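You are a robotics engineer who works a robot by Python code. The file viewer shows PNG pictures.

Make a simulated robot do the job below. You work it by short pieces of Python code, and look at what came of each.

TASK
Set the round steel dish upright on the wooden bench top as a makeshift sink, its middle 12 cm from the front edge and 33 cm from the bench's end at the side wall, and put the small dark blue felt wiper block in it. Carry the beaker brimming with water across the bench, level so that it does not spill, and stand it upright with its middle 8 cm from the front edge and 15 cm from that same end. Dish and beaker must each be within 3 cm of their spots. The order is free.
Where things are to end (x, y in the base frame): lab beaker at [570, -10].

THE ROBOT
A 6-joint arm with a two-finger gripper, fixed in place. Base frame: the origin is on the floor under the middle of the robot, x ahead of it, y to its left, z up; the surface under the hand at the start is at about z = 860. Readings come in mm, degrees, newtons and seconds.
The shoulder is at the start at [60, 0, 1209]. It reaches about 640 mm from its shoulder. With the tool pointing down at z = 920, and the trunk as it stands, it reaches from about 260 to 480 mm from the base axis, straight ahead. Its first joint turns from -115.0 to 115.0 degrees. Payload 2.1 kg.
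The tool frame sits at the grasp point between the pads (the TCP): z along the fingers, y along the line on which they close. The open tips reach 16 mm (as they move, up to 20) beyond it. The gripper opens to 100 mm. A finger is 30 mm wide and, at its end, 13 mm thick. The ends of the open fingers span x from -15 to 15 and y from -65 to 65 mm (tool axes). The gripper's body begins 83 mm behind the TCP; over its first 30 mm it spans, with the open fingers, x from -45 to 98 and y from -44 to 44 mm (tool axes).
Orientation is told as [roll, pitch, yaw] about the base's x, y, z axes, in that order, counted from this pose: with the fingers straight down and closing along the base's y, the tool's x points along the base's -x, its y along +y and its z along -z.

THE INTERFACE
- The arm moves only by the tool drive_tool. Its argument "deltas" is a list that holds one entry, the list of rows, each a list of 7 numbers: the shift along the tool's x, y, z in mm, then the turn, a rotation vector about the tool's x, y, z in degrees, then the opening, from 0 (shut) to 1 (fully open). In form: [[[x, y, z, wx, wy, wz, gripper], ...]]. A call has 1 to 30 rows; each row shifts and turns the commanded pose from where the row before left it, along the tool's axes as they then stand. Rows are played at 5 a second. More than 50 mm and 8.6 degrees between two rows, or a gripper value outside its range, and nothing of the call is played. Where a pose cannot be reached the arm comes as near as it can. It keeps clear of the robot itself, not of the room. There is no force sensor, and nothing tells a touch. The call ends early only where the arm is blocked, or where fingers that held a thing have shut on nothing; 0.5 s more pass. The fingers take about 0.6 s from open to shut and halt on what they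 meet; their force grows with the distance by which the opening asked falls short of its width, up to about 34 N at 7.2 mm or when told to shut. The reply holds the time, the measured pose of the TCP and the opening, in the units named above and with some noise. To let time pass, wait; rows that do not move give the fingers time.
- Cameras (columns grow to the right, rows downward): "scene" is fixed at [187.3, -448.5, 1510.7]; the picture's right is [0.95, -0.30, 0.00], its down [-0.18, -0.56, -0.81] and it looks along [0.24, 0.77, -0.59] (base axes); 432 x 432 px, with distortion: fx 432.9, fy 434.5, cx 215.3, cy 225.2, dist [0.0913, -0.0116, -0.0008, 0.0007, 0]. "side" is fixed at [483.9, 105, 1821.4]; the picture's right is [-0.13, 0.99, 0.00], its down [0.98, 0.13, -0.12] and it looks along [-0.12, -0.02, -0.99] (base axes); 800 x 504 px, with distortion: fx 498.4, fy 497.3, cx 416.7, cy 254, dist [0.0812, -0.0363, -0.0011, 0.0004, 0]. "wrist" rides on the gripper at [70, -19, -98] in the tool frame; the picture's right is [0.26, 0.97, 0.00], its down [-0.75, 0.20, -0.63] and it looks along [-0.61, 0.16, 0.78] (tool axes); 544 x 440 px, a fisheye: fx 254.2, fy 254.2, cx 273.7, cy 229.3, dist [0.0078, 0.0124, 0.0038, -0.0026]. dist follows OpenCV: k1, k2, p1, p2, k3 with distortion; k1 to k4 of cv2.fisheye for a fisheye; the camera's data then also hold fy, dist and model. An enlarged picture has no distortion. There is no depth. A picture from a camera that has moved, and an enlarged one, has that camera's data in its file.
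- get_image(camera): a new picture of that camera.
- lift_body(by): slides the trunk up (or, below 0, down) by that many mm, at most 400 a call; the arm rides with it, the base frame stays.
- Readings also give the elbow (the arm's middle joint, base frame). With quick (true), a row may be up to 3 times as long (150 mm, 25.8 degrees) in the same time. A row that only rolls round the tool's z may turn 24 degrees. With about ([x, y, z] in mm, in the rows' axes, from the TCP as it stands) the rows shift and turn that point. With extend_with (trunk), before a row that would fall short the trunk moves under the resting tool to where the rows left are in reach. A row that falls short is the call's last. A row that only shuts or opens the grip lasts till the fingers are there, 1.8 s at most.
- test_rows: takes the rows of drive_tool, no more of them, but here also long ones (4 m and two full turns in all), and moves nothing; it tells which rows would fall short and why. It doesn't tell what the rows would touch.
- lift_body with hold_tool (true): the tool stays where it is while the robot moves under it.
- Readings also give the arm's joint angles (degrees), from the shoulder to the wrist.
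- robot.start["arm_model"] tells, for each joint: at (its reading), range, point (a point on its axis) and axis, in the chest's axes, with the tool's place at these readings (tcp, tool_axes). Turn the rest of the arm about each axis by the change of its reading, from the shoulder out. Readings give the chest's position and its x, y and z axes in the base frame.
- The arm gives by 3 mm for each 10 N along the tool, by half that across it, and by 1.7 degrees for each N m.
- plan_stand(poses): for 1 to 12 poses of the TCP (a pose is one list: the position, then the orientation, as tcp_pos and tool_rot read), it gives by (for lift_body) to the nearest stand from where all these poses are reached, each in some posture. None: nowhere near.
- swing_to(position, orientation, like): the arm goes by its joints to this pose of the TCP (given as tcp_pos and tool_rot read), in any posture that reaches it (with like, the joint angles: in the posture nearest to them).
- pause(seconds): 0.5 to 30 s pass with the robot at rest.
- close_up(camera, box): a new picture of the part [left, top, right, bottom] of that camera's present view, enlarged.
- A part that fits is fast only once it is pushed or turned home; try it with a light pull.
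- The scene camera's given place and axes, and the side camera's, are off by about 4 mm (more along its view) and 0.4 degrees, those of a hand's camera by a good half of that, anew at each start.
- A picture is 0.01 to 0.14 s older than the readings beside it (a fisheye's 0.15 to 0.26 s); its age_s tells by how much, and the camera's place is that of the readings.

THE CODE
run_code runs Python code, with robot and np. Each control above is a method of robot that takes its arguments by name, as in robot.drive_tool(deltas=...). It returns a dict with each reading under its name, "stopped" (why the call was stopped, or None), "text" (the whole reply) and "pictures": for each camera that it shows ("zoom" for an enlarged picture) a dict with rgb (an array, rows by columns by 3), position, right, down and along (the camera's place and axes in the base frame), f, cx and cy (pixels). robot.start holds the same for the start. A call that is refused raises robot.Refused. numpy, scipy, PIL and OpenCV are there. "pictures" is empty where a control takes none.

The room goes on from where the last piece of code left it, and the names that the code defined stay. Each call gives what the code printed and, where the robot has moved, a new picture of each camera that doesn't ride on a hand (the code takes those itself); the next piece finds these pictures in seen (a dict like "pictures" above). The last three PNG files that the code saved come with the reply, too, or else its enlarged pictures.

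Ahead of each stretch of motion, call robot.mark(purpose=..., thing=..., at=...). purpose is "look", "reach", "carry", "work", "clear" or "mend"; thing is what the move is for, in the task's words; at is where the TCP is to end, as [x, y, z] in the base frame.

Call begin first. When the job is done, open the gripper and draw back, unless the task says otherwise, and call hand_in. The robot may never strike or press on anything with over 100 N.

Request:
begin()

```text
The code runs in /workdir/runs/start0.
t: 0.0
tcp_pos: [281.5, 252.1, 1126.6]
tool_rot: [0.1, 0.0, 0.0]
grip_width: 99.8
joint angles: [-48.7, 30.4, 0.0, 78.0, 0.0, 71.6, 48.7]
elbow: [147.7, 100.3, 1382.4]
trunk travel left (down, up): [-844.0, 146.0]
chest position: [-0.1, 0.9, 1209.0]
chest axes: [[1.0, 0.0004, 0.0], [-0.0004, 1.0, -0.0003], [0.0, 0.0003, 1.0]]
at 0 s; pictures: scene, side
```

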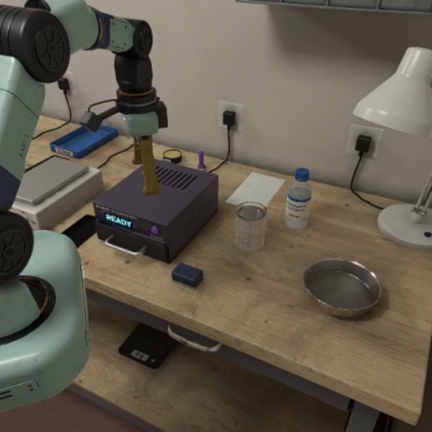

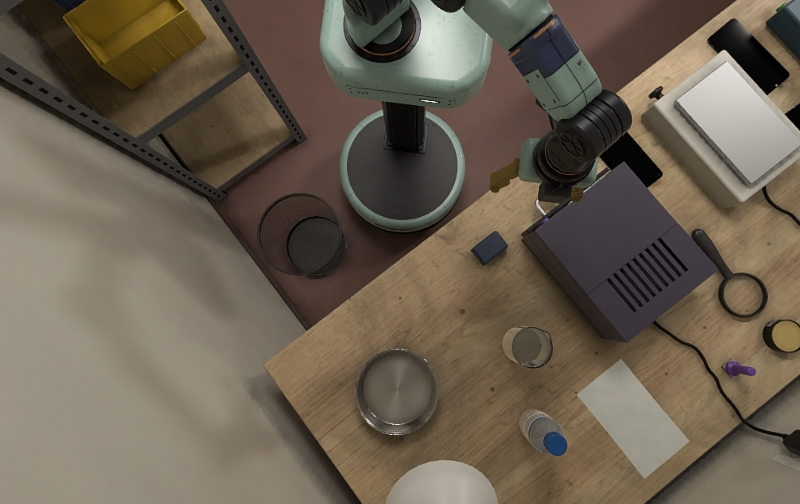

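```python
s=robot.start
for k,v in s.items():
    if k!='pictures': print(k,v)
for c,p in s['pictures'].items():
    print(c,{k:v for k,v in p.items() if k!='rgb'})
from PIL import Image
import cv2
Image.fromarray(s['pictures']['side']['rgb']).resize((1600,1008),Image.BICUBIC).save('side.png')
Image.fromarray(s['pictures']['scene']['rgb']).resize((1296,1296),Image.BICUBIC).save('scene.png')
w=robot.get_image(camera='wrist')
p=w['pictures']['wrist']
print({k:v for k,v in p.items() if k!='rgb'})
Image.fromarray(p['rgb']).resize((1088,880),Image.BICUBIC).save('wrist.png')
```

```text
stopped None
text t: 0.0
tcp_pos: [281.5, 252.1, 1126.6]
tool_rot: [0.1, 0.0, 0.0]
grip_width: 99.8
joint angles: [-48.7, 30.4, 0.0, 78.0, 0.0, 71.6, 48.7]
elbow: [147.7, 100.3, 1382.4]
trunk travel left (down, up): [-844.0, 146.0]
chest position: [-0.1, 0.9, 1209.0]
chest axes: [[1.0, 0.0004, 0.0], [-0.0004, 1.0, -0.0003], [0.0, 0.0003, 1.0]]
t 0.0
tcp_pos [281.5, 252.1, 1126.6]
tool_rot [0.1, 0.0, 0.0]
grip_width 99.8
joint angles [-48.7, 30.4, 0.0, 78.0, 0.0, 71.6, 48.7]
elbow [147.7, 100.3, 1382.4]
trunk travel left (down, up) [-844.0, 146.0]
chest position [-0.1, 0.9, 1209.0]
chest axes [[1.0, 0.0004, 0.0], [-0.0004, 1.0, -0.0003], [0.0, 0.0003, 1.0]]
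arm_model {'at': [-48.69, 30.36, 0.0, 78.02, -0.01, 71.62, 48.67], 'range': [[-112.0, 112.0], [-18.0, 155.0], [0.0, 0.0], [2.0, 147.0], [-164.0, 164.0], [-115.0, 115.0], [-172.0, 172.0]], 'point': [[60.0, -0.3, -100.0], [60.0, -0.3, 0.0], [81.8, 24.5, 56.6], [149.9, 102.0, 173.4], [196.6, 155.1, 181.5], [282.5, 252.8, 138.3], [282.5, 252.8, 68.3]], 'axis': [[0.0, 0.0003, -1.0], [-0.7512, 0.6601, 0.0002], [0.0, 0.0, 0.0], [-0.7512, 0.6601, 0.0002], [0.6264, 0.713, -0.3151], [-0.7512, 0.6601, 0.0001], [0.0001, 0.0003, -1.0]], 'slides': [False, False, False, False, False, False, False], 'tcp': [282.5, 252.9, -81.7], 'tool_axes': [[-1.0, -0.0004, -0.0001], [-0.0004, 1.0, 0.0003], [0.0001, 0.0003, -1.0]]}
scene {'position': array([ 187.3, -448.5, 1510.7]), 'right': array([ 0.9529, -0.3032,  0.    ]), 'down': array([-0.1791, -0.5629, -0.8069]), 'along': array([ 0.2446,  0.7689, -0.5907]), 'f': 432.9, 'cx': 215.3, 'cy': 225.2, 'fy': 434.5, 'dist': array([ 0.0913, -0.0116, -0.0008,  0.0007,  0.    ]), 'model': 'radial', 'age_s': 0.04}
wrist {'position': array([ 213.6,  235.5, 1224. ]), 'right': array([-2.600e-01,  9.657e-01, -1.000e-04]), 'down': array([0.7507, 0.2022, 0.629 ]), 'along': array([ 0.6074,  0.1634, -0.7775]), 'f': 254.2, 'cx': 273.7, 'cy': 229.3, 'fy': 254.2, 'dist': array([ 0.0078,  0.0124,  0.0038, -0.0026]), 'model': 'fisheye', 'age_s': 0.169}
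side {'position': array([ 483.9,  105. , 1821.4]), 'right': array([-0.128 ,  0.9918,  0.    ]), 'down': array([ 0.9848,  0.1271, -0.1185]), 'along': array([-0.1175, -0.0152, -0.993 ]), 'f': 498.4, 'cx': 416.7, 'cy': 254.0, 'fy': 497.3, 'dist': array([ 0.0812, -0.0363, -0.0011,  0.0004,  0.    ]), 'model': 'radial', 'age_s': 0.057}
{'position': array([ 213.6,  235.5, 1224. ]), 'right': array([-2.600e-01,  9.657e-01, -1.000e-04]), 'down': array([0.7507, 0.2022, 0.629 ]), 'along': array([ 0.6074,  0.1634, -0.7775]), 'f': 254.2, 'cx': 273.7, 'cy': 229.3, 'fy': 254.2, 'dist': array([ 0.0078,  0.0124,  0.0038, -0.0026]), 'model': 'fisheye', 'age_s': 0.169}
at 0 s; pictures: side.png, scene.png, wrist.png
```

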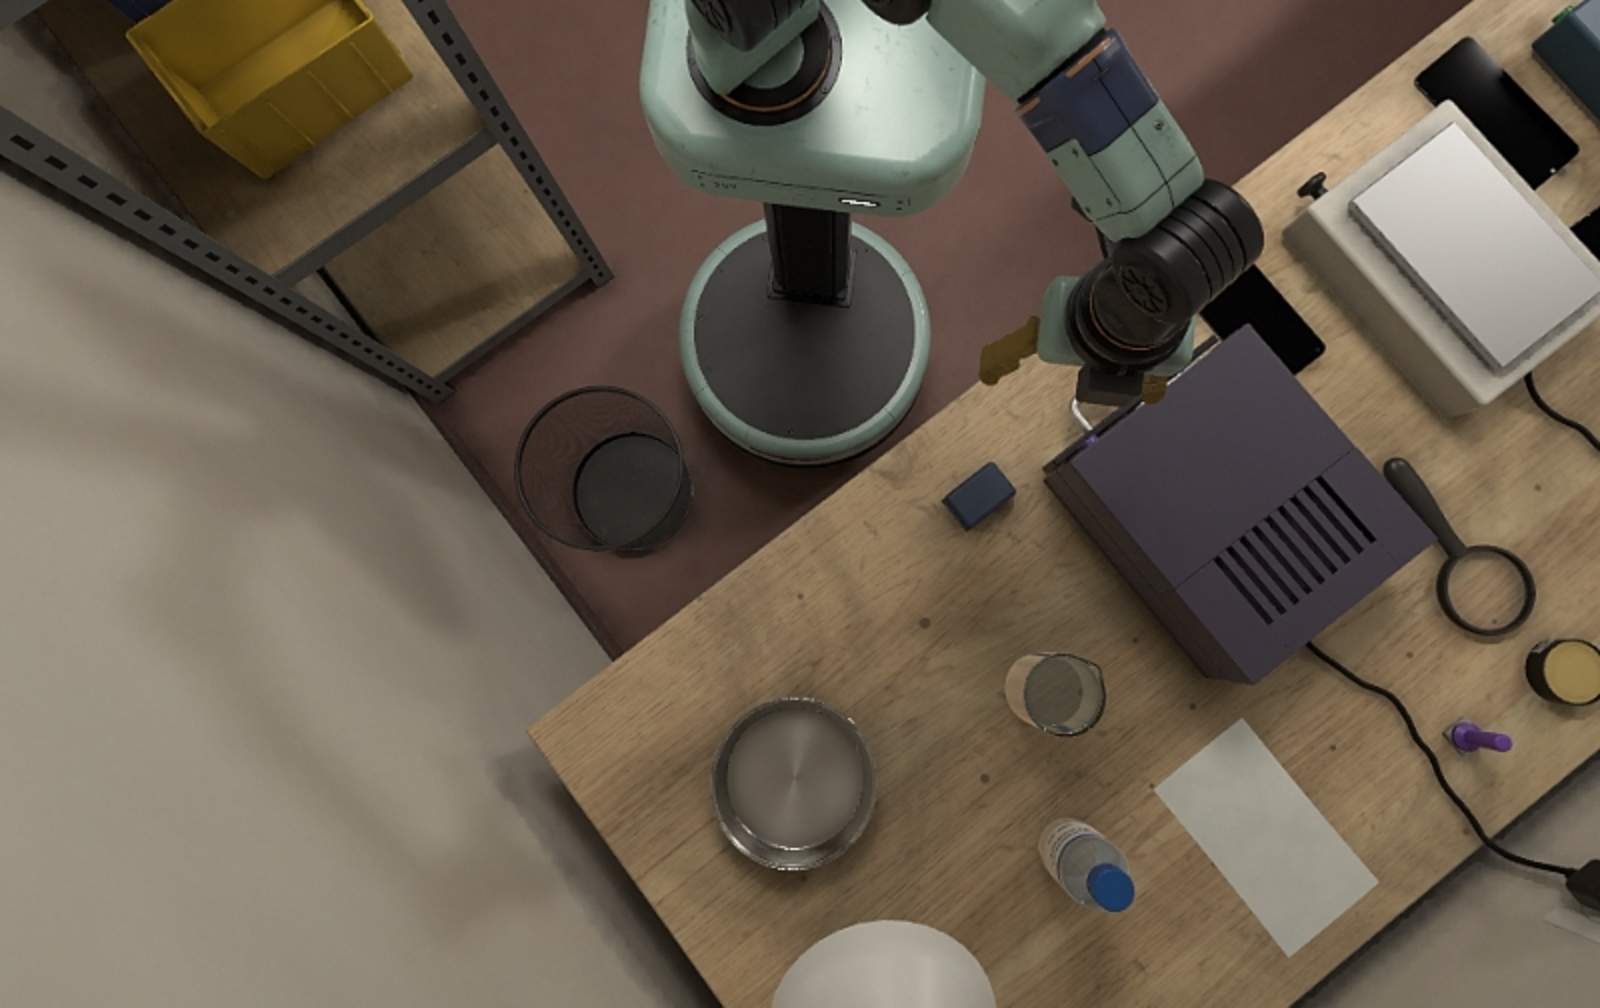

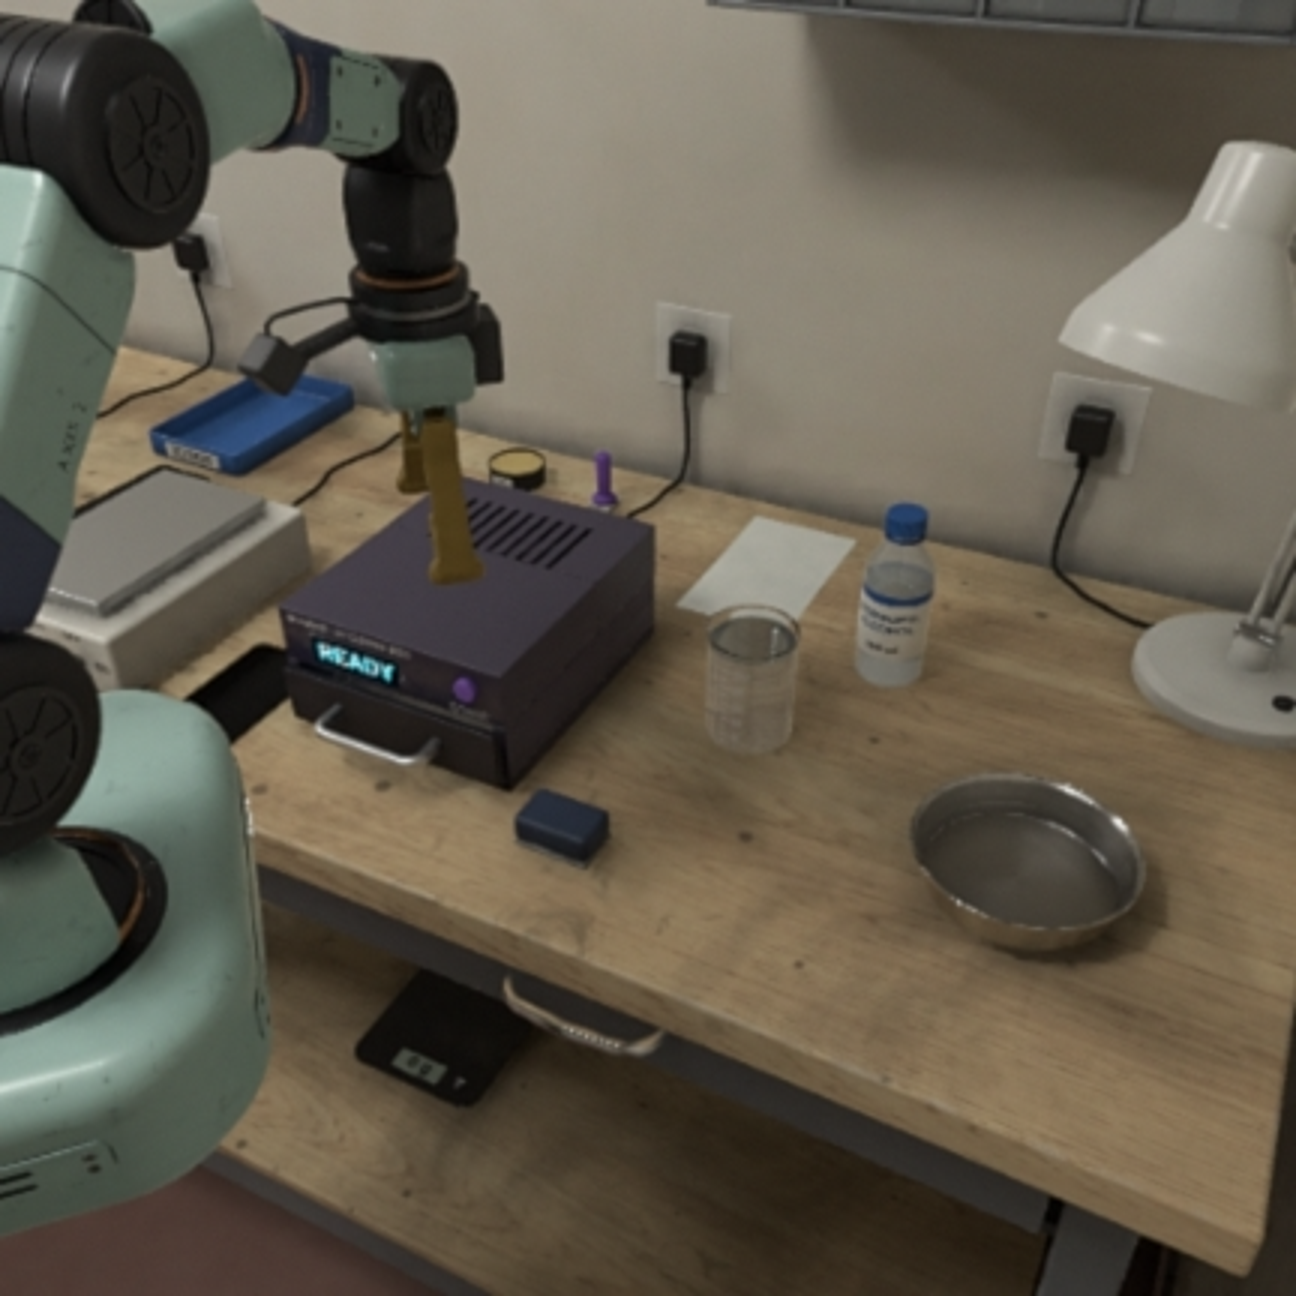

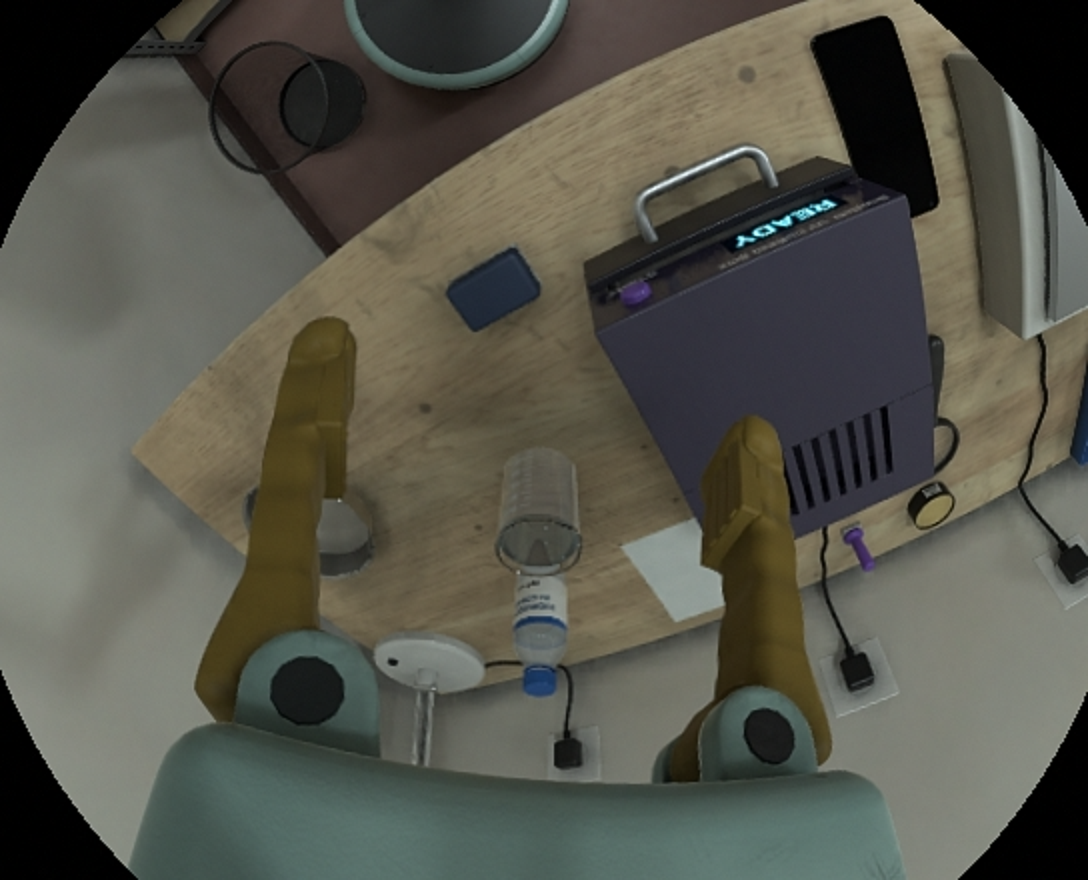

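```python
from scipy.spatial.transform import Rotation as R
def ray(p,u,v):
    K=np.array([[p['f'],0,p['cx']],[0,p.get('fy',p['f']),p['cy']],[0,0,1.]])
    pt=np.array([[[u,v]]],float)
    if p.get('model')=='fisheye':
        x,y=cv2.fisheye.undistortPoints(pt,K,np.array(p['dist'],float))[0,0]
    elif p.get('dist') is not None:
        x,y=cv2.undistortPoints(pt,K,np.array(p['dist'],float))[0,0]
    else:
        x,y=(u-p['cx'])/K[0,0],(v-p['cy'])/K[1,1]
    d=x*p['right']+y*p['down']+p['along']
    return np.array(p['position'],float),d/np.linalg.norm(d)
def onz(p,u,v,z):
    o,d=ray(p,u,v); return o+d*(z-o[2])/d[2]
def proj(p,X):
    X=np.atleast_2d(X).astype(float)-p['position']
    c=np.stack([X@p['right'],X@p['down'],X@p['along']],1)
    K=np.array([[p['f'],0,p['cx']],[0,p.get('fy',p['f']),p['cy']],[0,0,1.]])
    if p.get('model')=='fisheye':
        r=np.hypot(c[:,0],c[:,1]); th=np.arctan2(r,c[:,2]); k=p['dist']
        td=th*(1+k[0]*th**2+k[1]*th**4+k[2]*th**6+k[3]*th**8)
        return np.stack([K[0,0]*td*c[:,0]/r+K[0,2],K[1,1]*td*c[:,1]/r+K[1,2]],1)
    d=np.array(p['dist'],float) if p.get('dist') is not None else np.zeros(5)
    return cv2.projectPoints(c.reshape(-1,1,3),np.zeros(3),np.zeros(3),K,d)[0].reshape(-1,2)
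def tri(*obs):
    A=np.zeros((3,3));b=np.zeros(3)
    rs=[ray(*o) for o in obs]
    for o,d in rs:
        M=np.eye(3)-np.outer(d,d);A+=M;b+=M@o
    X=np.linalg.solve(A,b)
    return X,[float(np.linalg.norm(np.cross(X-o,d))) for o,d in rs]
P=s['pictures']; side,scene,wr=P['side'],P['scene'],p
def up(u,v,k): return ((u+.5)/k-.5,(v+.5)/k-.5)
print('corner',tri((side,*up(528,733,2)),(scene,*up(1257,1244,3)),(wr,*up(133,451,2))))
print('knot',tri((side,*up(924,622,2)),(scene,*up(745,835,3)),(wr,*up(425,408,2))))
print('paper',tri((side,*up(1154,791,2)),(scene,*up(678,605,3))))
print('paper',tri((side,*up(1242,718,2)),(scene,*up(678,605,3))))
print('paper',tri((side,*up(1378,882,2)),(scene,*up(757,517,3))))
print('paper',tri((side,*up(1290,956,2)),(scene,*up(855,541,3))))
for uv in [(528,733),(613,660),(800,518),(975,383),(1240,178),(1470,2),(720,1003),(620,865)]:
    print(uv,onz(side,*up(*uv,2),860))
Z={}
for n,c,b in [('sd_beaker','side',[480,300,580,400]),('sc_beaker','scene',[215,190,287,262]),('sd_dish','side',[340,335,460,455])]:
    z=robot.close_up(camera=c,box=b)['pictures']['zoom'];Z[n]=z
    print(n,z['rgb'].shape,{k:v for k,v in z.items() if k!='rgb'})
```

```text
corner (array([ 619.02492673, -167.89794344,  849.1837177 ]), [1.8315602422664885, 3.2412703764512862, 3.586343548693942])
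knot (array([467.6820209 , 191.96320308, 860.71105765]), [2.2136723465602475, 2.018047670635189, 2.91374125589694])
paper (array([543.76329957, 421.87411229, 899.56524091]), [49.08318619906483, 49.083186199065])
paper (array([517.03176965, 493.0318683 , 861.43758244]), [0.35991449546576426, 0.3599144954656254])
paper (array([645.50944386, 622.26281117, 861.54999709]), [0.5180335309125222, 0.5180335309128258])
paper (array([720.21137864, 549.28511874, 860.8036095 ]), [0.7956549804968455, 0.7956549804971011])
(528, 733) [ 617.44602162 -166.73815193  860.        ]
(613, 660) [541.00158336 -99.10605095 860.        ]
(800, 518) [383.57586055  58.85646337 860.        ]
(975, 383) [228.94723149 211.88671888 860.        ]
(1240, 178) [ -8.81885397 446.93606492 860.        ]
(1470, 2) [-214.04329208  652.15459376  860.        ]
(720, 1003) [830.24659551  45.93939138 860.        ]
(620, 865) [724.19519901 -62.71527615 860.        ]
sd_beaker (506, 800, 3) {'position': array([ 483.9,  105. , 1821.4]), 'right': array([-0.128 ,  0.9918,  0.    ]), 'down': array([ 0.9848,  0.1271, -0.1185]), 'along': array([-0.1175, -0.0152, -0.993 ]), 'f': 2529.6, 'cx': -170.2, 'cy': -232.2, 'age_s': 0.057}
sc_beaker (432, 432, 3) {'position': array([ 187.3, -448.5, 1510.7]), 'right': array([ 0.9529, -0.3032,  0.    ]), 'down': array([-0.1791, -0.5629, -0.8069]), 'along': array([ 0.2446,  0.7689, -0.5907]), 'f': 2604.8, 'cx': 1.9, 'cy': 211.1, 'age_s': 0.04}
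sd_dish (506, 800, 3) {'position': array([ 483.9,  105. , 1821.4]), 'right': array([-0.128 ,  0.9918,  0.    ]), 'down': array([ 0.9848,  0.1271, -0.1185]), 'along': array([-0.1175, -0.0152, -0.993 ]), 'f': 2128.5, 'cx': 470.9, 'cy': -345.7, 'age_s': 0.057}
at 0 s; pictures: 003_zoom.png, 004_zoom.png, 005_zoom.png
```

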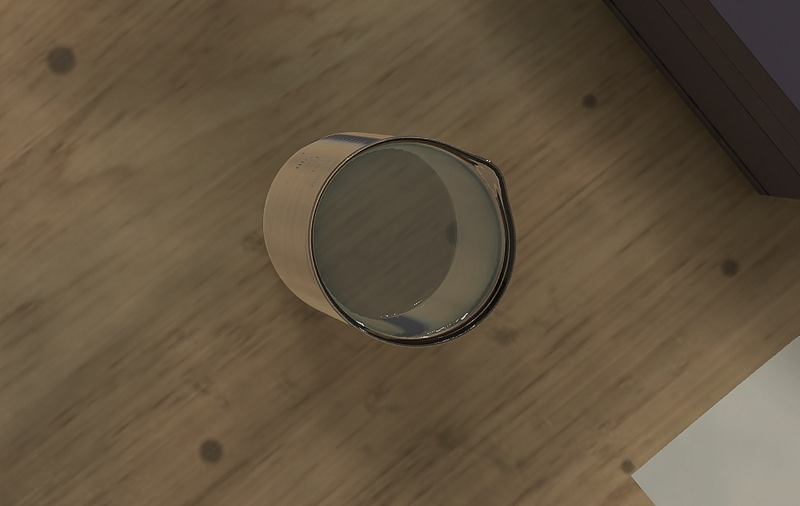

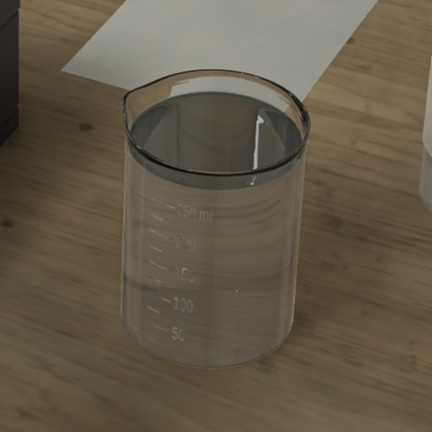

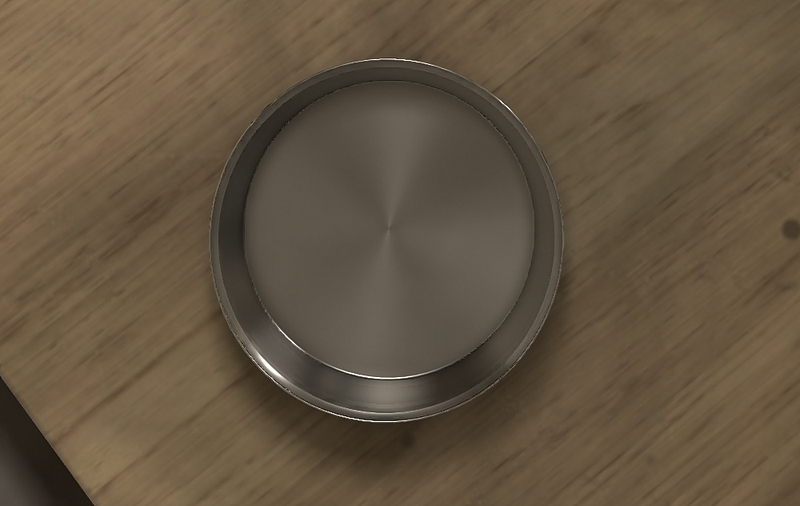

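```python
for n,c,b in [('sc_dish','scene',[297,243,387,333]),('sc_block','scene',[152,240,224,312]),('sd_block','side',[448,205,532,289])]:
    z=robot.close_up(camera=c,box=b)['pictures']['zoom'];Z[n]=z
    print(n,z['rgb'].shape,z['f'],z['cx'],z['cy'])
```

```text
sc_dish (432, 432, 3) 2101.4 -391.4 -85.2
sc_block (432, 432, 3) 2601.8 379.7 -87.6
sd_block (506, 800, 3) 2997.0 -39.1 294.8
at 0 s; pictures: 006_zoom.png, 007_zoom.png, 008_zoom.png
```

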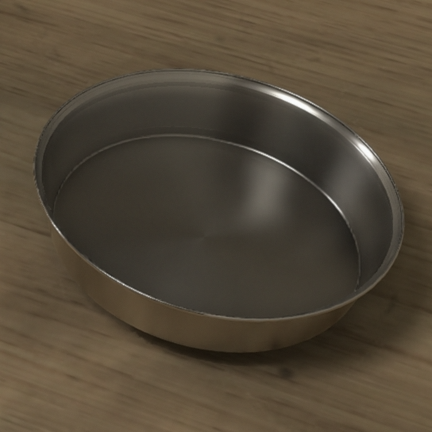

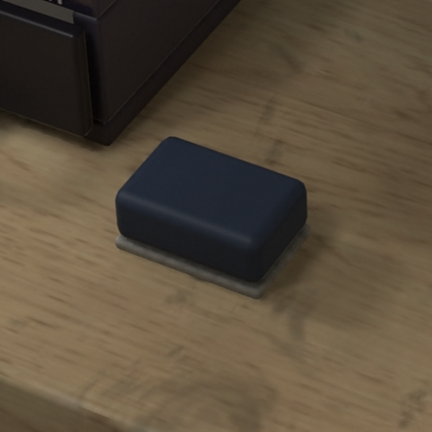

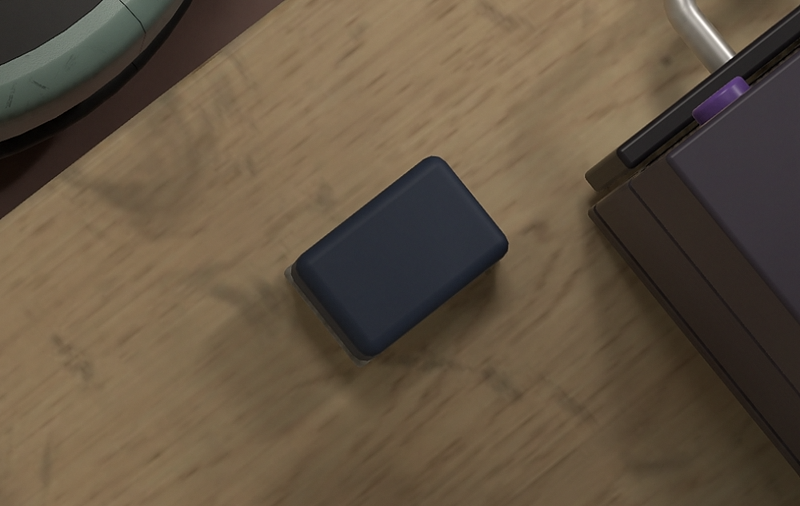

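```python
from scipy.optimize import least_squares
def circ(pts):
    pts=np.array(pts)[:,:2]
    A=np.c_[2*pts,np.ones(len(pts))];b=(pts**2).sum(1)
    x=np.linalg.lstsq(A,b,rcond=None)[0]
    r=np.sqrt(x[2]+x[0]**2+x[1]**2)
    return x[:2].round(1),round(r,1),np.abs(np.linalg.norm(pts-x[:2],axis=1)-r).max().round(1)
d1=[(209,240),(387,58),(565,240),(387,422),(262,111),(512,111),(261,368),(513,368)]
d2=[(34,170),(60,108),(175,69),(300,98),(375,157),(404,222),(365,290),(260,321),(150,300),(60,234)]
for z in [885,890,895,900,905]:
    print('dish',z,circ([onz(Z['sd_dish'],*u,z) for u in d1]),circ([onz(Z['sc_dish'],*u,z) for u in d2]))
print('dish bottom',circ([onz(Z['sd_dish'],*u,862) for u in [(245,230),(390,81),(535,230),(388,379)]]),onz(Z['sd_dish'],389,229,862), tri((Z['sd_dish'],389,229),(Z['sc_dish'],204,237)))
b1=[(309,240),(411,136),(412,347),(340,166),(340,316),(488,314),(516,245)]
b2=[(126,130),(215,69),(311,122),(220,176),(160,166),(285,162),(280,86)]
for z in [945,950,955,960,965]:
    print('beaker',z,circ([onz(Z['sd_beaker'],*u,z) for u in b1]),circ([onz(Z['sc_beaker'],*u,z) for u in b2]))
print('beaker bottom',circ([onz(Z['sd_beaker'],*u,862) for u in [(263,230),(290,160),(340,133),(290,295),(325,317)]]),circ([onz(Z['sc_beaker'],*u,862) for u in [(122,320),(150,355),(210,368),(270,354),(295,322)]]))
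print('spout',tri((Z['sd_beaker'],497,164),(Z['sc_beaker'],125,94)))
for z in [935,940,945,950]:
    print('water',z,circ([onz(Z['sc_beaker'],*u,z) for u in [(131,135),(160,103),(215,92),(270,104),(302,140),(220,190),(165,180)]]))
print('block',[tri((Z['sd_block'],*a),(Z['sc_block'],*b)) for a,b in [((434,157),(119,193)),((507,244),(171,138)),((369,354),(304,184)),((297,266),(254,243))]])
print('block bot',[onz(Z['sd_block'],*a,860) for a in [(285,273),(358,364)]],[onz(Z['sc_block'],*a,860) for a in [(116,247),(257,298),(308,235)]])
fe=np.array([onz(side,*up(*uv,2),860)[:2] for uv in [(528,733),(613,660),(800,518),(975,383),(1240,178)]])
ee=np.array([onz(side,*up(*uv,2),860)[:2] for uv in [(528,733),(720,1003)]]+[onz(Z['sd_dish'],*u,860)[:2] for u in [(0,375),(95,505)]])
print(fe,ee)
print('scene edge',[onz(scene,*up(*uv,3),860) for uv in [(1257,1244),(262,838),(700,1017),(1294,980)]])
print('wr corner',onz(wr,*up(133,451,2),860))
print('bottle cap',tri((side,*up(1111,888,2)),(scene,*up(907,513,3))))
print('box',tri((side,*up(1073,461,2)),(scene,*up(497,678,3))),tri((side,*up(1253,684,2)),(scene,*up(655,526,3))),tri((side,*up(1248,323,2)),(scene,*up(280,606,3))))
```

```text
dish 885 (array([627.9,  87.3]), np.float64(76.2), np.float64(0.3)) (array([634.2,  99.4]), np.float64(77.0), np.float64(0.8))
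dish 890 (array([627.1,  87.4]), np.float64(75.8), np.float64(0.3)) (array([630.6,  95. ]), np.float64(76.4), np.float64(0.8))
dish 895 (array([626.4,  87.5]), np.float64(75.3), np.float64(0.3)) (array([627. ,  90.6]), np.float64(75.7), np.float64(0.8))
dish 900 (array([625.6,  87.5]), np.float64(74.9), np.float64(0.3)) (array([623.4,  86.2]), np.float64(75.1), np.float64(0.8))
dish 905 (array([624.8,  87.6]), np.float64(74.5), np.float64(0.3)) (array([619.9,  81.9]), np.float64(74.5), np.float64(0.8))
dish bottom (array([627.3,  87.6]), np.float64(63.8), np.float64(0.1)) [627.41143081  87.17381218 862.        ] (array([625.86704893,  87.64976078, 868.42801811]), [0.6769121422522001, 0.6769121422521402])
beaker 945 (array([516.2, 309.6]), np.float64(35.3), np.float64(0.3)) (array([518.1, 318.6]), np.float64(36.6), np.float64(1.2))
beaker 950 (array([516. , 308.4]), np.float64(35.1), np.float64(0.3)) (array([515.2, 311.8]), np.float64(36.3), np.float64(1.2))
beaker 955 (array([515.8, 307.2]), np.float64(34.9), np.float64(0.3)) (array([512.2, 305. ]), np.float64(35.9), np.float64(1.2))
beaker 960 (array([515.6, 306.1]), np.float64(34.7), np.float64(0.3)) (array([509.3, 298.3]), np.float64(35.6), np.float64(1.1))
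beaker 965 (array([515.4, 304.9]), np.float64(34.5), np.float64(0.3)) (array([506.4, 291.5]), np.float64(35.3), np.float64(1.1))
beaker bottom (array([516.9, 308.2]), np.float64(35.4), np.float64(0.3)) (array([513.2, 305.2]), np.float64(34.9), np.float64(0.8))
spout (array([486.12177073, 333.32224369, 954.7399784 ]), [0.37174479496326585, 0.3717447949631436])
water 935 (array([519.4, 320.1]), np.float64(33.6), np.float64(0.7))
water 940 (array([516.5, 313.4]), np.float64(33.3), np.float64(0.7))
water 945 (array([513.6, 306.7]), np.float64(33.0), np.float64(0.7))
water 950 (array([510.7, 300.1]), np.float64(32.7), np.float64(0.7))
block [(array([308.7113914 , 234.28924068, 883.36948663]), [1.453966947129285, 1.4539669471291954]), (array([333.56339074, 260.38853548, 881.06826669]), [0.9286908439275531, 0.9286908439276703]), (array([373.43055315, 221.20428237, 881.21991026]), [1.5066526912187412, 1.5066526912188112]), (array([348.30000463, 195.52745702, 882.59962429]), [1.9780181113021518, 1.978018111302188])]
block bot [array([349.68563805, 193.30683625, 860.        ]), array([376.03139636, 220.03880161, 860.        ])] [array([304.41041739, 232.90409507, 860.        ]), array([345.89497891, 192.56938427, 860.        ]), array([372.06185383, 217.94358777, 860.        ])]
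[[ 617.44602162 -166.73815193]
 [ 541.00158336  -99.10605095]
 [ 383.57586055   58.85646337]
 [ 228.94723149  211.88671888]
 [  -8.81885397  446.93606492]] [[ 617.44602162 -166.73815193]
 [ 830.24659551   45.93939138]
 [ 711.20879669  -73.28536067]
 [ 759.93059306  -23.96484458]]
scene edge [array([ 608.16902728, -173.18637406,  860.        ]), array([133.06806168, 295.61955532, 860.        ]), array([379.83699573,  47.86242819, 860.        ]), array([747.76712964, -33.38218077, 860.        ])]
wr corner [ 611.46410705 -155.90338059  860.        ]
bottle cap (array([ 652.6332929 ,  342.59983609, 1012.60219112]), [1.1920713435806103, 1.1920713435804913])
box (array([313.0991291 , 292.79988943, 963.89373394]), [1.7119997827644808, 1.7119997827644902]) (array([483.63512959, 456.95585556, 968.66694022]), [1.1492665157793986, 1.1492665157793587]) (array([174.97933348, 428.01281583, 967.65541588]), [0.8161180554332834, 0.8161180554333042])
at 0 s; pictures: none, as the robot has not moved
```

```python
for n,c,b in [('sc_grip','scene',[70,85,190,205]),('wr_l','wrist',[60,140,260,380]),('wr_r','wrist',[290,190,470,400])]:
    z=robot.close_up(camera=c,box=b)['pictures']['zoom'];Z[n]=z
    print(n,z['rgb'].shape,{k:v for k,v in z.items() if k!='rgb'})
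```

```text
sc_grip (432, 432, 3) {'position': array([ 187.3, -448.5, 1510.7]), 'right': array([ 0.9529, -0.3032,  0.    ]), 'down': array([-0.1791, -0.5629, -0.8069]), 'along': array([ 0.2446,  0.7689, -0.5907]), 'f': 1573.5, 'cx': 523.0, 'cy': 503.3, 'age_s': 0.04}
wr_l (544, 544, 3) {'position': array([ 213.6,  235.5, 1224. ]), 'right': array([-2.600e-01,  9.657e-01, -1.000e-04]), 'down': array([0.7507, 0.2022, 0.629 ]), 'along': array([ 0.6074,  0.1634, -0.7775]), 'f': 390.1, 'cx': 534.3, 'cy': 188.4, 'age_s': 0.169}
wr_r (544, 544, 3) {'position': array([ 213.6,  235.5, 1224. ]), 'right': array([-2.600e-01,  9.657e-01, -1.000e-04]), 'down': array([0.7507, 0.2022, 0.629 ]), 'along': array([ 0.6074,  0.1634, -0.7775]), 'f': 445.7, 'cx': -5.5, 'cy': 86.4, 'age_s': 0.169}
at 0 s; pictures: 009_zoom.png, 010_zoom.png, 011_zoom.png
```

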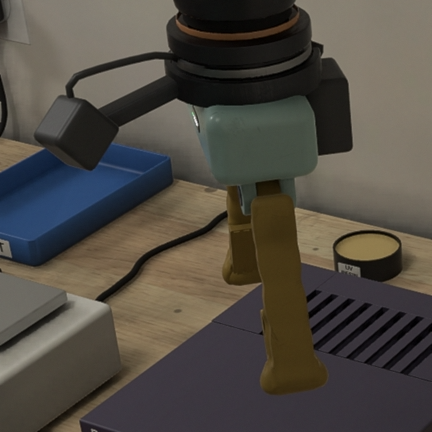

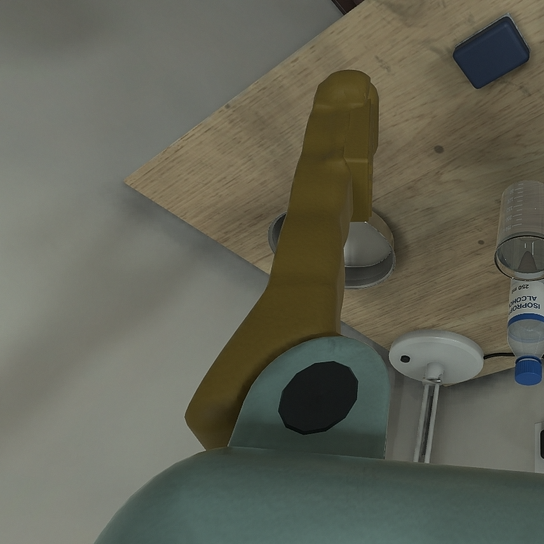

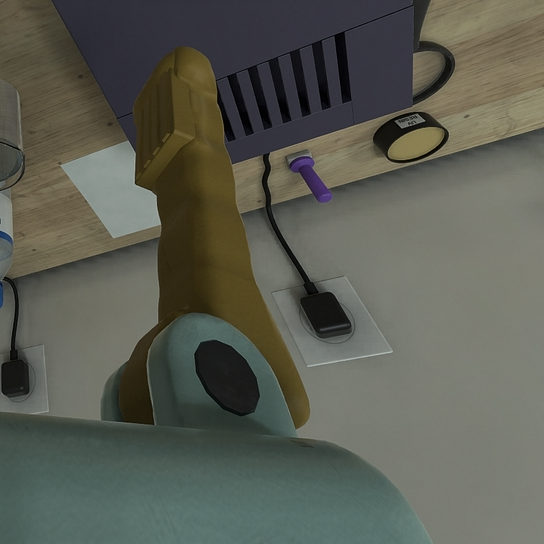

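```python
R0=np.diag([-1.,1,-1])
def rot2M(r): return R.from_euler('xyz',r,degrees=True).as_matrix()@R0
def M2rot(M): return R.from_matrix(M@R0.T).as_euler('xyz',degrees=True)
T0=np.array(s['tcp_pos']);M0=rot2M(s['tool_rot'])
def onx(pic,u,v,x,T=T0,M=M0):
    o,d=ray(pic,u,v);o=M.T@(o-T);d=M.T@d
    return (o+d*(x-o[0])/d[0]).round(1)
for x in (9,12,15):
    print(x,'L pad',onx(Z['wr_l'],368,162,x),onx(Z['wr_l'],370,85,x),'R pad',onx(Z['wr_r'],174,131,x),onx(Z['wr_r'],171,70,x),'far',onx(Z['wr_r'],135,181,-x),onx(Z['wr_r'],133,110,-x),onx(Z['wr_l'],371,221,-x))
    print('  pivots',onx(Z['wr_l'],318,397,x),onx(Z['wr_r'],227,377,x),'tips',onx(Z['wr_l'],348,70,x),onx(Z['wr_r'],188,47,x))
am=s['arm_model']
at=np.array(am['at']);PT=np.array(am['point']);AX=np.array(am['axis']);RG=np.array(am['range'])
def fk(q,cz=1209.,pts=False):
    Rm=np.eye(3);t=np.zeros(3);out=[]
    for i in range(7):
        out.append(Rm@PT[i]+t+[0,0,cz])
        if i==2: continue
        Ri=R.from_rotvec(AX[i]/np.linalg.norm(AX[i])*np.radians(q[i]-at[i])).as_matrix()
        t=t+Rm@(PT[i]-Ri@PT[i]);Rm=Rm@Ri
    p_=Rm@np.array(am['tcp'])+t+[0,0,cz];M=Rm@np.array(am['tool_axes']).T
    return (p_,M,np.array(out)) if pts else (p_,M)
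idx=[0,1,3,4,5,6]
def ik(p_,M,q0,cz=1209.):
    def f(x):
        q=np.zeros(7);q[idx]=x;a,B=fk(q,cz)
        return np.r_[a-p_,R.from_matrix(B@M.T).as_rotvec()*300]
    x0=np.clip(np.array(q0,float)[idx],RG[idx,0]+.01,RG[idx,1]-.01)
    r=least_squares(f,x0,bounds=(RG[idx,0],RG[idx,1]))
    q=np.zeros(7);q[idx]=r.x
    return q,np.linalg.norm(r.fun)
print(fk(at,pts=True))
print(fk([0,0,0,0,0,0,0],pts=True))
print('lamp rim',tri((side,*up(889,921,2)),(scene,*up(1130,372,3))))
for z in (1100,1130,1160,1200):
    print(z,circ([onz(side,*up(*u,2),z) for u in [(774,1000),(810,945),(889,921),(960,945),(995,1000)]]),circ([onz(scene,*up(*u,3),z) for u in [(1061,342),(1100,365),(1170,390),(1230,403),(1285,411)]]))
print('chest',[ (z,onz(side,*up(860,203,2),z).round()) for z in (950,1000,1050)], tri((side,*up(860,203,2)),(scene,*up(250,830,3))))
```

```text
9 L pad [  9.  -39.7 -25.1] [  9.  -50.4   9.9] R pad [  9.   41.8 -24.5] [ 9.  49.9  1.6] far [ -9.   40.8 -25. ] [-9.  47.8  3.7] [ -9.  -38.7 -25.9]
  pivots [  9.  -30.  -74.9] [  9.   32.5 -74.8] tips [  9.  -58.6  15.7] [ 9.  61.1 17.3]
12 L pad [ 12.  -38.5 -28.8] [ 12.  -48.7   4.4] R pad [ 12.   38.8 -28.2] [12.  46.5 -3.4] far [-12.   43.  -22.2] [-12.   50.3   7.7] [-12.  -39.5 -23.1]
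  pivots [ 12.  -29.3 -76.1] [ 12.  30. -76.] tips [ 12.  -56.5  10. ] [12.  57.1 11.5]
15 L pad [ 15.  -37.3 -32.5] [ 15.  -46.9  -1. ] R pad [ 15.   35.9 -31.9] [15.  43.1 -8.5] far [-15.   45.3 -19.4] [-15.   52.8  11.6] [-15.  -40.4 -20.3]
  pivots [ 15.  -28.6 -77.2] [ 15.   27.5 -77.1] tips [ 15.  -54.3   4.2] [15.  53.2  5.6]
(array([ 282.5,  252.9, 1127.3]), array([[-1.e+00, -4.e-04,  1.e-04],
       [-4.e-04,  1.e+00,  3.e-04],
       [-1.e-04,  3.e-04, -1.e+00]]), array([[ 6.0000e+01, -3.0000e-01,  1.1090e+03],
       [ 6.0000e+01, -3.0000e-01,  1.2090e+03],
       [ 8.1800e+01,  2.4500e+01,  1.2656e+03],
       [ 1.4990e+02,  1.0200e+02,  1.3824e+03],
       [ 1.9660e+02,  1.5510e+02,  1.3905e+03],
       [ 2.8250e+02,  2.5280e+02,  1.3473e+03],
       [ 2.8250e+02,  2.5280e+02,  1.2773e+03]]))
(array([ 6.00001675e+01, -5.01999327e-01,  1.84908562e+03]), array([[ 1.00000007e+00, -1.45340834e-04, -6.59997126e-05],
       [ 1.45290363e-04,  1.00000007e+00, -3.10577617e-04],
       [ 6.59248414e-05,  3.10528045e-04,  1.00000000e+00]]), array([[ 6.00000000e+01, -3.00000000e-01,  1.10900000e+03],
       [ 6.00225345e+01, -3.10196016e-01,  1.20900000e+03],
       [ 5.99212100e+01, -3.24349301e-01,  1.27452732e+03],
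       [ 8.99424453e+01, -3.44386695e-01,  1.42744829e+03],
       [ 5.99727538e+01, -3.93738796e-01,  1.49200776e+03],
       [ 5.99793207e+01, -4.80079673e-01,  1.62908560e+03],
       [ 5.99950974e+01, -5.10420847e-01,  1.69908559e+03]]))
lamp rim (array([ 658.86993745,  153.41632607, 1201.95706266]), [10.391556605935463, 10.391556605935381])
1100 (array([755.9, 174.8]), np.float64(80.4), np.float64(1.6)) (array([998.1, 405. ]), np.float64(185.9), np.float64(0.4))
1130 (array([744.6, 171.9]), np.float64(77.1), np.float64(1.5)) (array([938.9, 342.7]), np.float64(172.3), np.float64(0.4))
1160 (array([733.3, 169. ]), np.float64(73.8), np.float64(1.4)) (array([879.6, 280.3]), np.float64(158.8), np.float64(0.4))
1200 (array([718.2, 165.2]), np.float64(69.3), np.float64(1.4)) (array([800.7, 197.2]), np.float64(140.6), np.float64(0.3))
chest [(950, array([101.,  79., 950.])), (1000, array([ 123.,   81., 1000.])), (1050, array([ 145.,   82., 1050.]))] (array([ 144.73306601,   82.59760673, 1052.58749098]), [1.0075304401782796, 1.0075304401783063])
at 0 s; pictures: none, as the robot has not moved
```

```python
from scipy.interpolate import CubicSpline, PchipInterpolator
from scipy.spatial.transform import Slerp
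def Rz(a): return R.from_euler('z',a,degrees=True).as_matrix()
def Ry(a): return R.from_euler('y',a,degrees=True).as_matrix()
def ori(az,tilt,spin=0): return Rz(az)@Ry(-tilt)@Rz(spin)@R0
cmd={'p':np.array([282.0,252.5,1127.0]),'M':rot2M([0,0,0]),'g':1.0}
def ease(t): return 0.5-0.5*np.cos(np.pi*np.clip(t,0,1))
def bez(ctrl,n,ez=ease):
    from math import comb
    c=np.array(ctrl,float);k=len(c)-1;u=np.linspace(0,1,600)
    B=sum(comb(k,i)*(u**i*(1-u)**(k-i))[:,None]*c[i] for i in range(k+1))
    L=np.r_[0,np.cumsum(np.linalg.norm(np.diff(B,axis=0),axis=1))]
    ss=ez(np.arange(1,n+1)/n)
    return np.stack([np.interp(ss*L[-1],L,B[:,j]) for j in range(3)],1),ss
def seg(c0,ctrl,M1,g1,n,rw=(0,1),gw=(0,1)):
    pts,ss=bez([c0['p']]+list(ctrl),n)
    sl=Slerp([0,1],R.from_matrix([c0['M'],M1]));t=np.arange(1,n+1)/n
    return [dict(p=pts[i],M=sl(float(ease((t[i]-rw[0])/(rw[1]-rw[0])))).as_matrix(),g=float(c0['g']+(g1-c0['g'])*np.clip((t[i]-gw[0])/(gw[1]-gw[0]),0,1))) for i in range(n)]
def torows(path,c0=None):
    c=c0 or cmd;rows=[]
    for w in path:
        rows.append([*(c['M'].T@(w['p']-c['p'])),*R.from_matrix(c['M'].T@w['M']).as_rotvec(degrees=True),w['g']]);c=w
    return [[float(round(x,4)) for x in r] for r in rows]
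def check(path):
    rows=torows(path);a=np.array(rows)
    print('rows',len(a),'max step',np.linalg.norm(a[:,:3],axis=1).max().round(1),'max turn',np.linalg.norm(a[:,3:6],axis=1).max().round(1))
    print(robot.test_rows(deltas=[rows])['text'])
def go(path):
    global cmd,last
    last=robot.drive_tool(deltas=[torows(path)])
    cmd=dict(path[-1]);print(last['text']);print('stopped',last['stopped'],'cmd',cmd['p'].round(1),M2rot(cmd['M']).round(1))
    return last
DC=np.array([625.5,87.5]);azd=np.degrees(np.arctan2(DC[1],DC[0]-60));ed=np.array([np.cos(np.radians(azd)),np.sin(np.radians(azd))])
Md=ori(azd,28,-90)
Gd=np.r_[DC-73*ed,889.]
appr=np.r_[np.sin(np.radians(20))*ed,-np.cos(np.radians(20))]
Pd=Gd-50*appr
print(Gd,Pd,M2rot(Md),ik(Gd,Md,[-9,80,0,40,0,30,90]))
path=seg(cmd,[np.array([400,150,1110.]),Pd-90*appr,Pd],Md,0.32,18,gw=(.2,.8))
check(path+seg(path[-1],[Gd],Md,.2,5))
print('button',tri((Z['sd_block'],718,96),(scene,*up(464,690,3)),(wr,*up(636,290,2))))
print('drawer corner',tri((Z['sd_block'],619,153),(Z['sc_block'],80,28)),'base corner',onz(Z['sd_block'],589,212,862))
```

```text
[553.35847925  76.33751889 889.        ] [536.45857976  73.72259192 935.98463104] [ 28.           0.         -81.20435624] (array([-8.83650873, 88.52787148,  0.        , 39.78246059, -0.09293874,
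       23.69612418, 90.1107837 ]), np.float64(2.9319055135332524e-13))
rows 23 max step 33.4 max turn 7.4
every row is in reach
button (array([292.70099295, 307.43622807, 949.55747646]), [1.7198498044605564, 3.461370880366986, 3.3773851614943333])
drawer corner (array([307.63214519, 284.74488225, 920.3334724 ]), [0.9121064358184647, 0.9121064358183254]) base corner [317.62249707 288.35062989 862.        ]
at 0 s; pictures: scene, side
```

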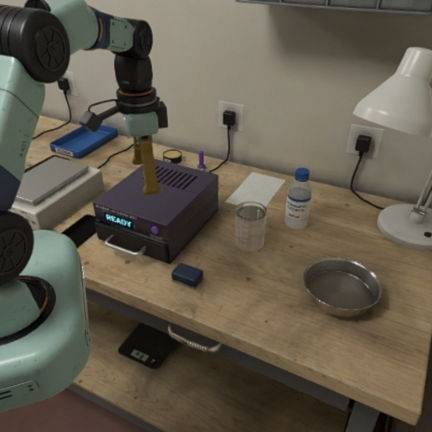

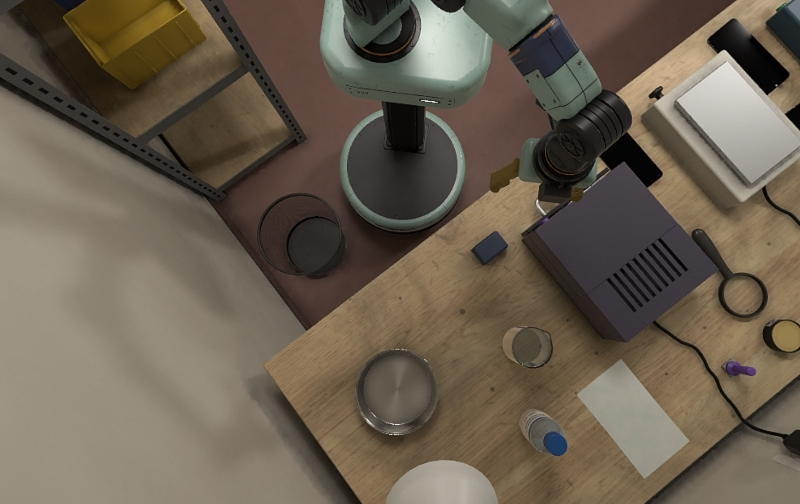

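```python
robot.mark(purpose='reach',thing='round steel dish',at=Gd.round().tolist())
go(path)
def save(pic,name,k=2,pts=None):
    im=cv2.resize(np.ascontiguousarray(pic['rgb']),None,fx=k,fy=k,interpolation=cv2.INTER_CUBIC)
    if pts is not None:
        for u,v in proj(pic,pts):
            if np.isfinite(u) and abs(u)<5000 and abs(v)<5000: cv2.circle(im,(int(round((u+.5)*k-.5)),int(round((v+.5)*k-.5))),2,(255,0,0),-1)
    Image.fromarray(im).save(name)
def ring(c,r,z,n=48):
    a=np.linspace(0,2*np.pi,n,endpoint=False);return np.c_[c[0]+r*np.cos(a),c[1]+r*np.sin(a),np.full(n,z)]
w1=robot.get_image(camera='wrist')['pictures']['wrist']
save(w1,'w.png',2,np.r_[ring(DC,75,898),[Gd]])
z1=robot.close_up(camera='scene',box=[230,180,390,340])['pictures']['zoom'];save(z1,'z.png',2,[last['tcp_pos'],Gd])
```

```text
t: 4.0
tcp_pos: [538.4, 75.5, 936.1]
tool_rot: [27.9, -0.1, -81.3]
grip_width: 31.5
joint angles: [-8.9, 71.2, 0.0, 63.3, -0.2, 17.6, 90.3]
elbow: [274.8, 31.9, 1250.5]
joints allow a turn about the tool's z of: [80.0, -260.0]
trunk travel left (down, up): [-844.0, 146.0]
chest position: [0.0, 0.7, 1209.0]
chest axes: [[1.0, 0.0, -0.0001], [0.0, 1.0, -0.0002], [0.0001, 0.0002, 1.0]]
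stopped None cmd [536.5  73.7 936. ] [ 28.   -0.  -81.2]
at 4 s; pictures: scene, side, w.png, z.png
```

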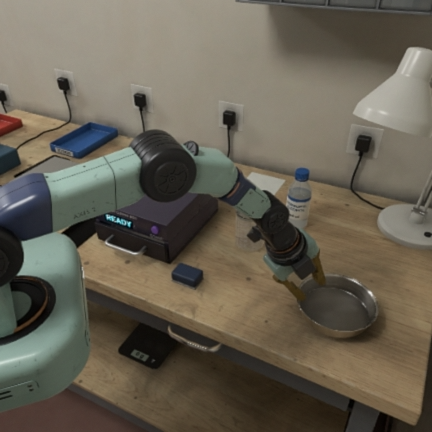

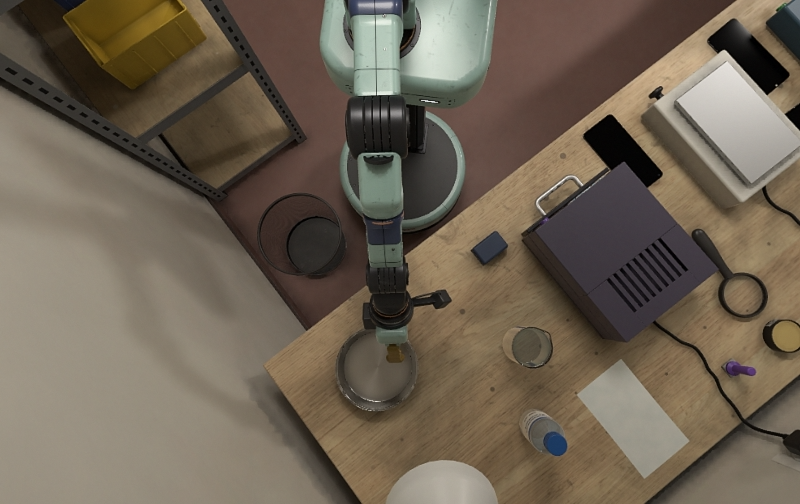

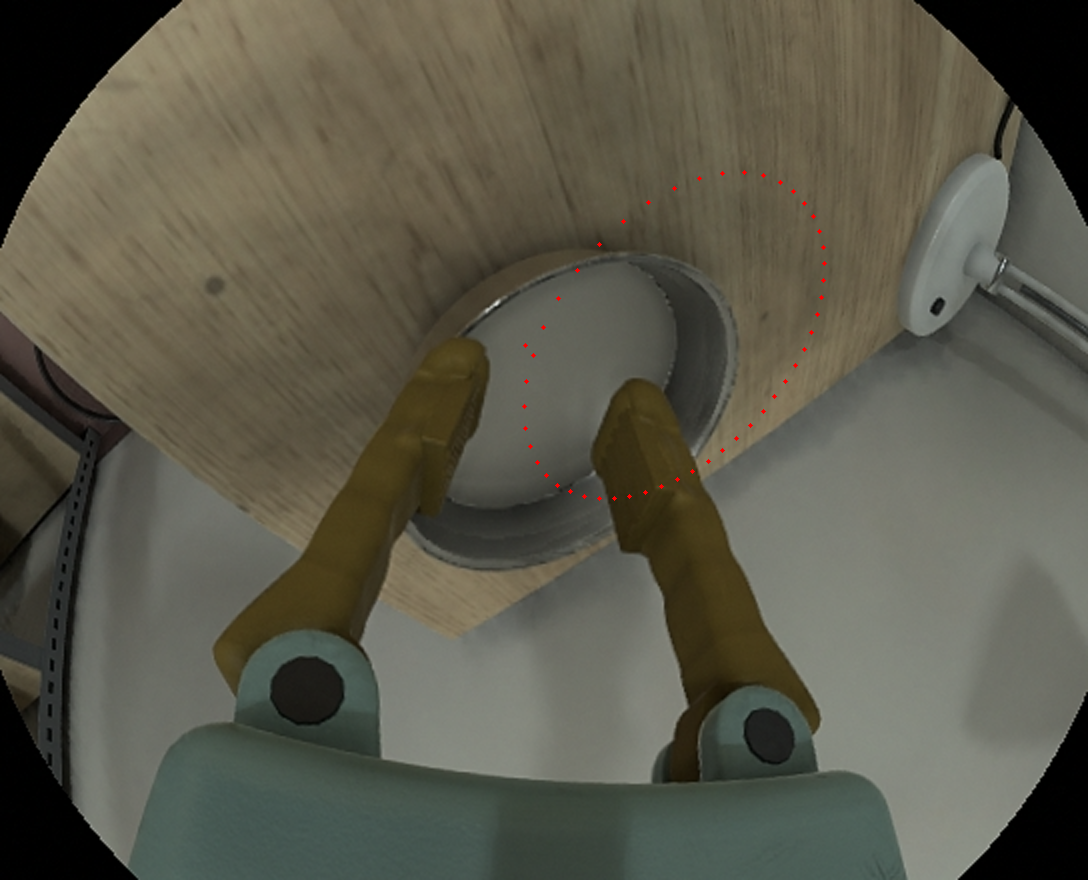

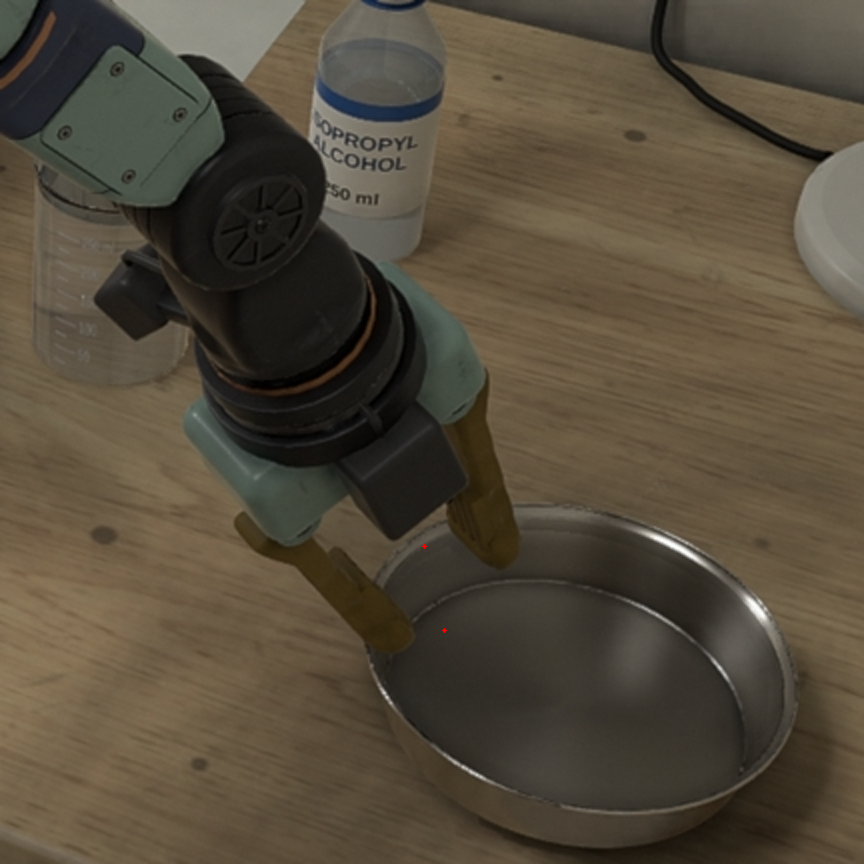

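```python
for n,c,b in [('sd_dish2','side',[318,310,438,430]),('sc_dish2','scene',[293,262,383,352]),('wr_dish2','wrist',[180,105,380,305])]:
    z=robot.close_up(camera=c,box=b)['pictures']['zoom'];Z[n]=z
    print(n,z['rgb'].shape,z['f'],z['cx'],z['cy'])
a=cv2.GaussianBlur(side['rgb'].astype(float),(0,0),1.5);b=cv2.GaussianBlur(seen['side']['rgb'].astype(float),(0,0),1.5)
m=(np.abs(a-b).max(2)>14).astype(np.uint8)
n,l,st,ce=cv2.connectedComponentsWithStats(m);print([x.tolist() for x in st[1:] if x[4]>10])
```

```text
sd_dish2 (506, 800, 3) 2118.3 563.6 -237.8
sc_dish2 (432, 432, 3) 2103.3 -372.6 -175.9
wr_dish2 (544, 544, 3) 601.5 252.7 344.0
[[326, 0, 126, 451, 27217], [430, 0, 204, 205, 16962], [346, 22, 6, 15, 59], [414, 29, 4, 9, 25], [431, 221, 135, 165, 7591], [129, 265, 102, 145, 2325], [92, 278, 21, 45, 395], [83, 294, 8, 7, 30], [95, 309, 5, 4, 15], [118, 338, 6, 7, 21], [122, 347, 44, 45, 384], [555, 348, 3, 6, 13], [554, 356, 5, 6, 20], [165, 393, 4, 5, 14], [360, 403, 15, 8, 85], [258, 406, 15, 19, 129], [216, 431, 38, 27, 545], [255, 438, 7, 4, 17]]
at 4 s; pictures: 018_zoom.png, 019_zoom.png, 020_zoom.png
```

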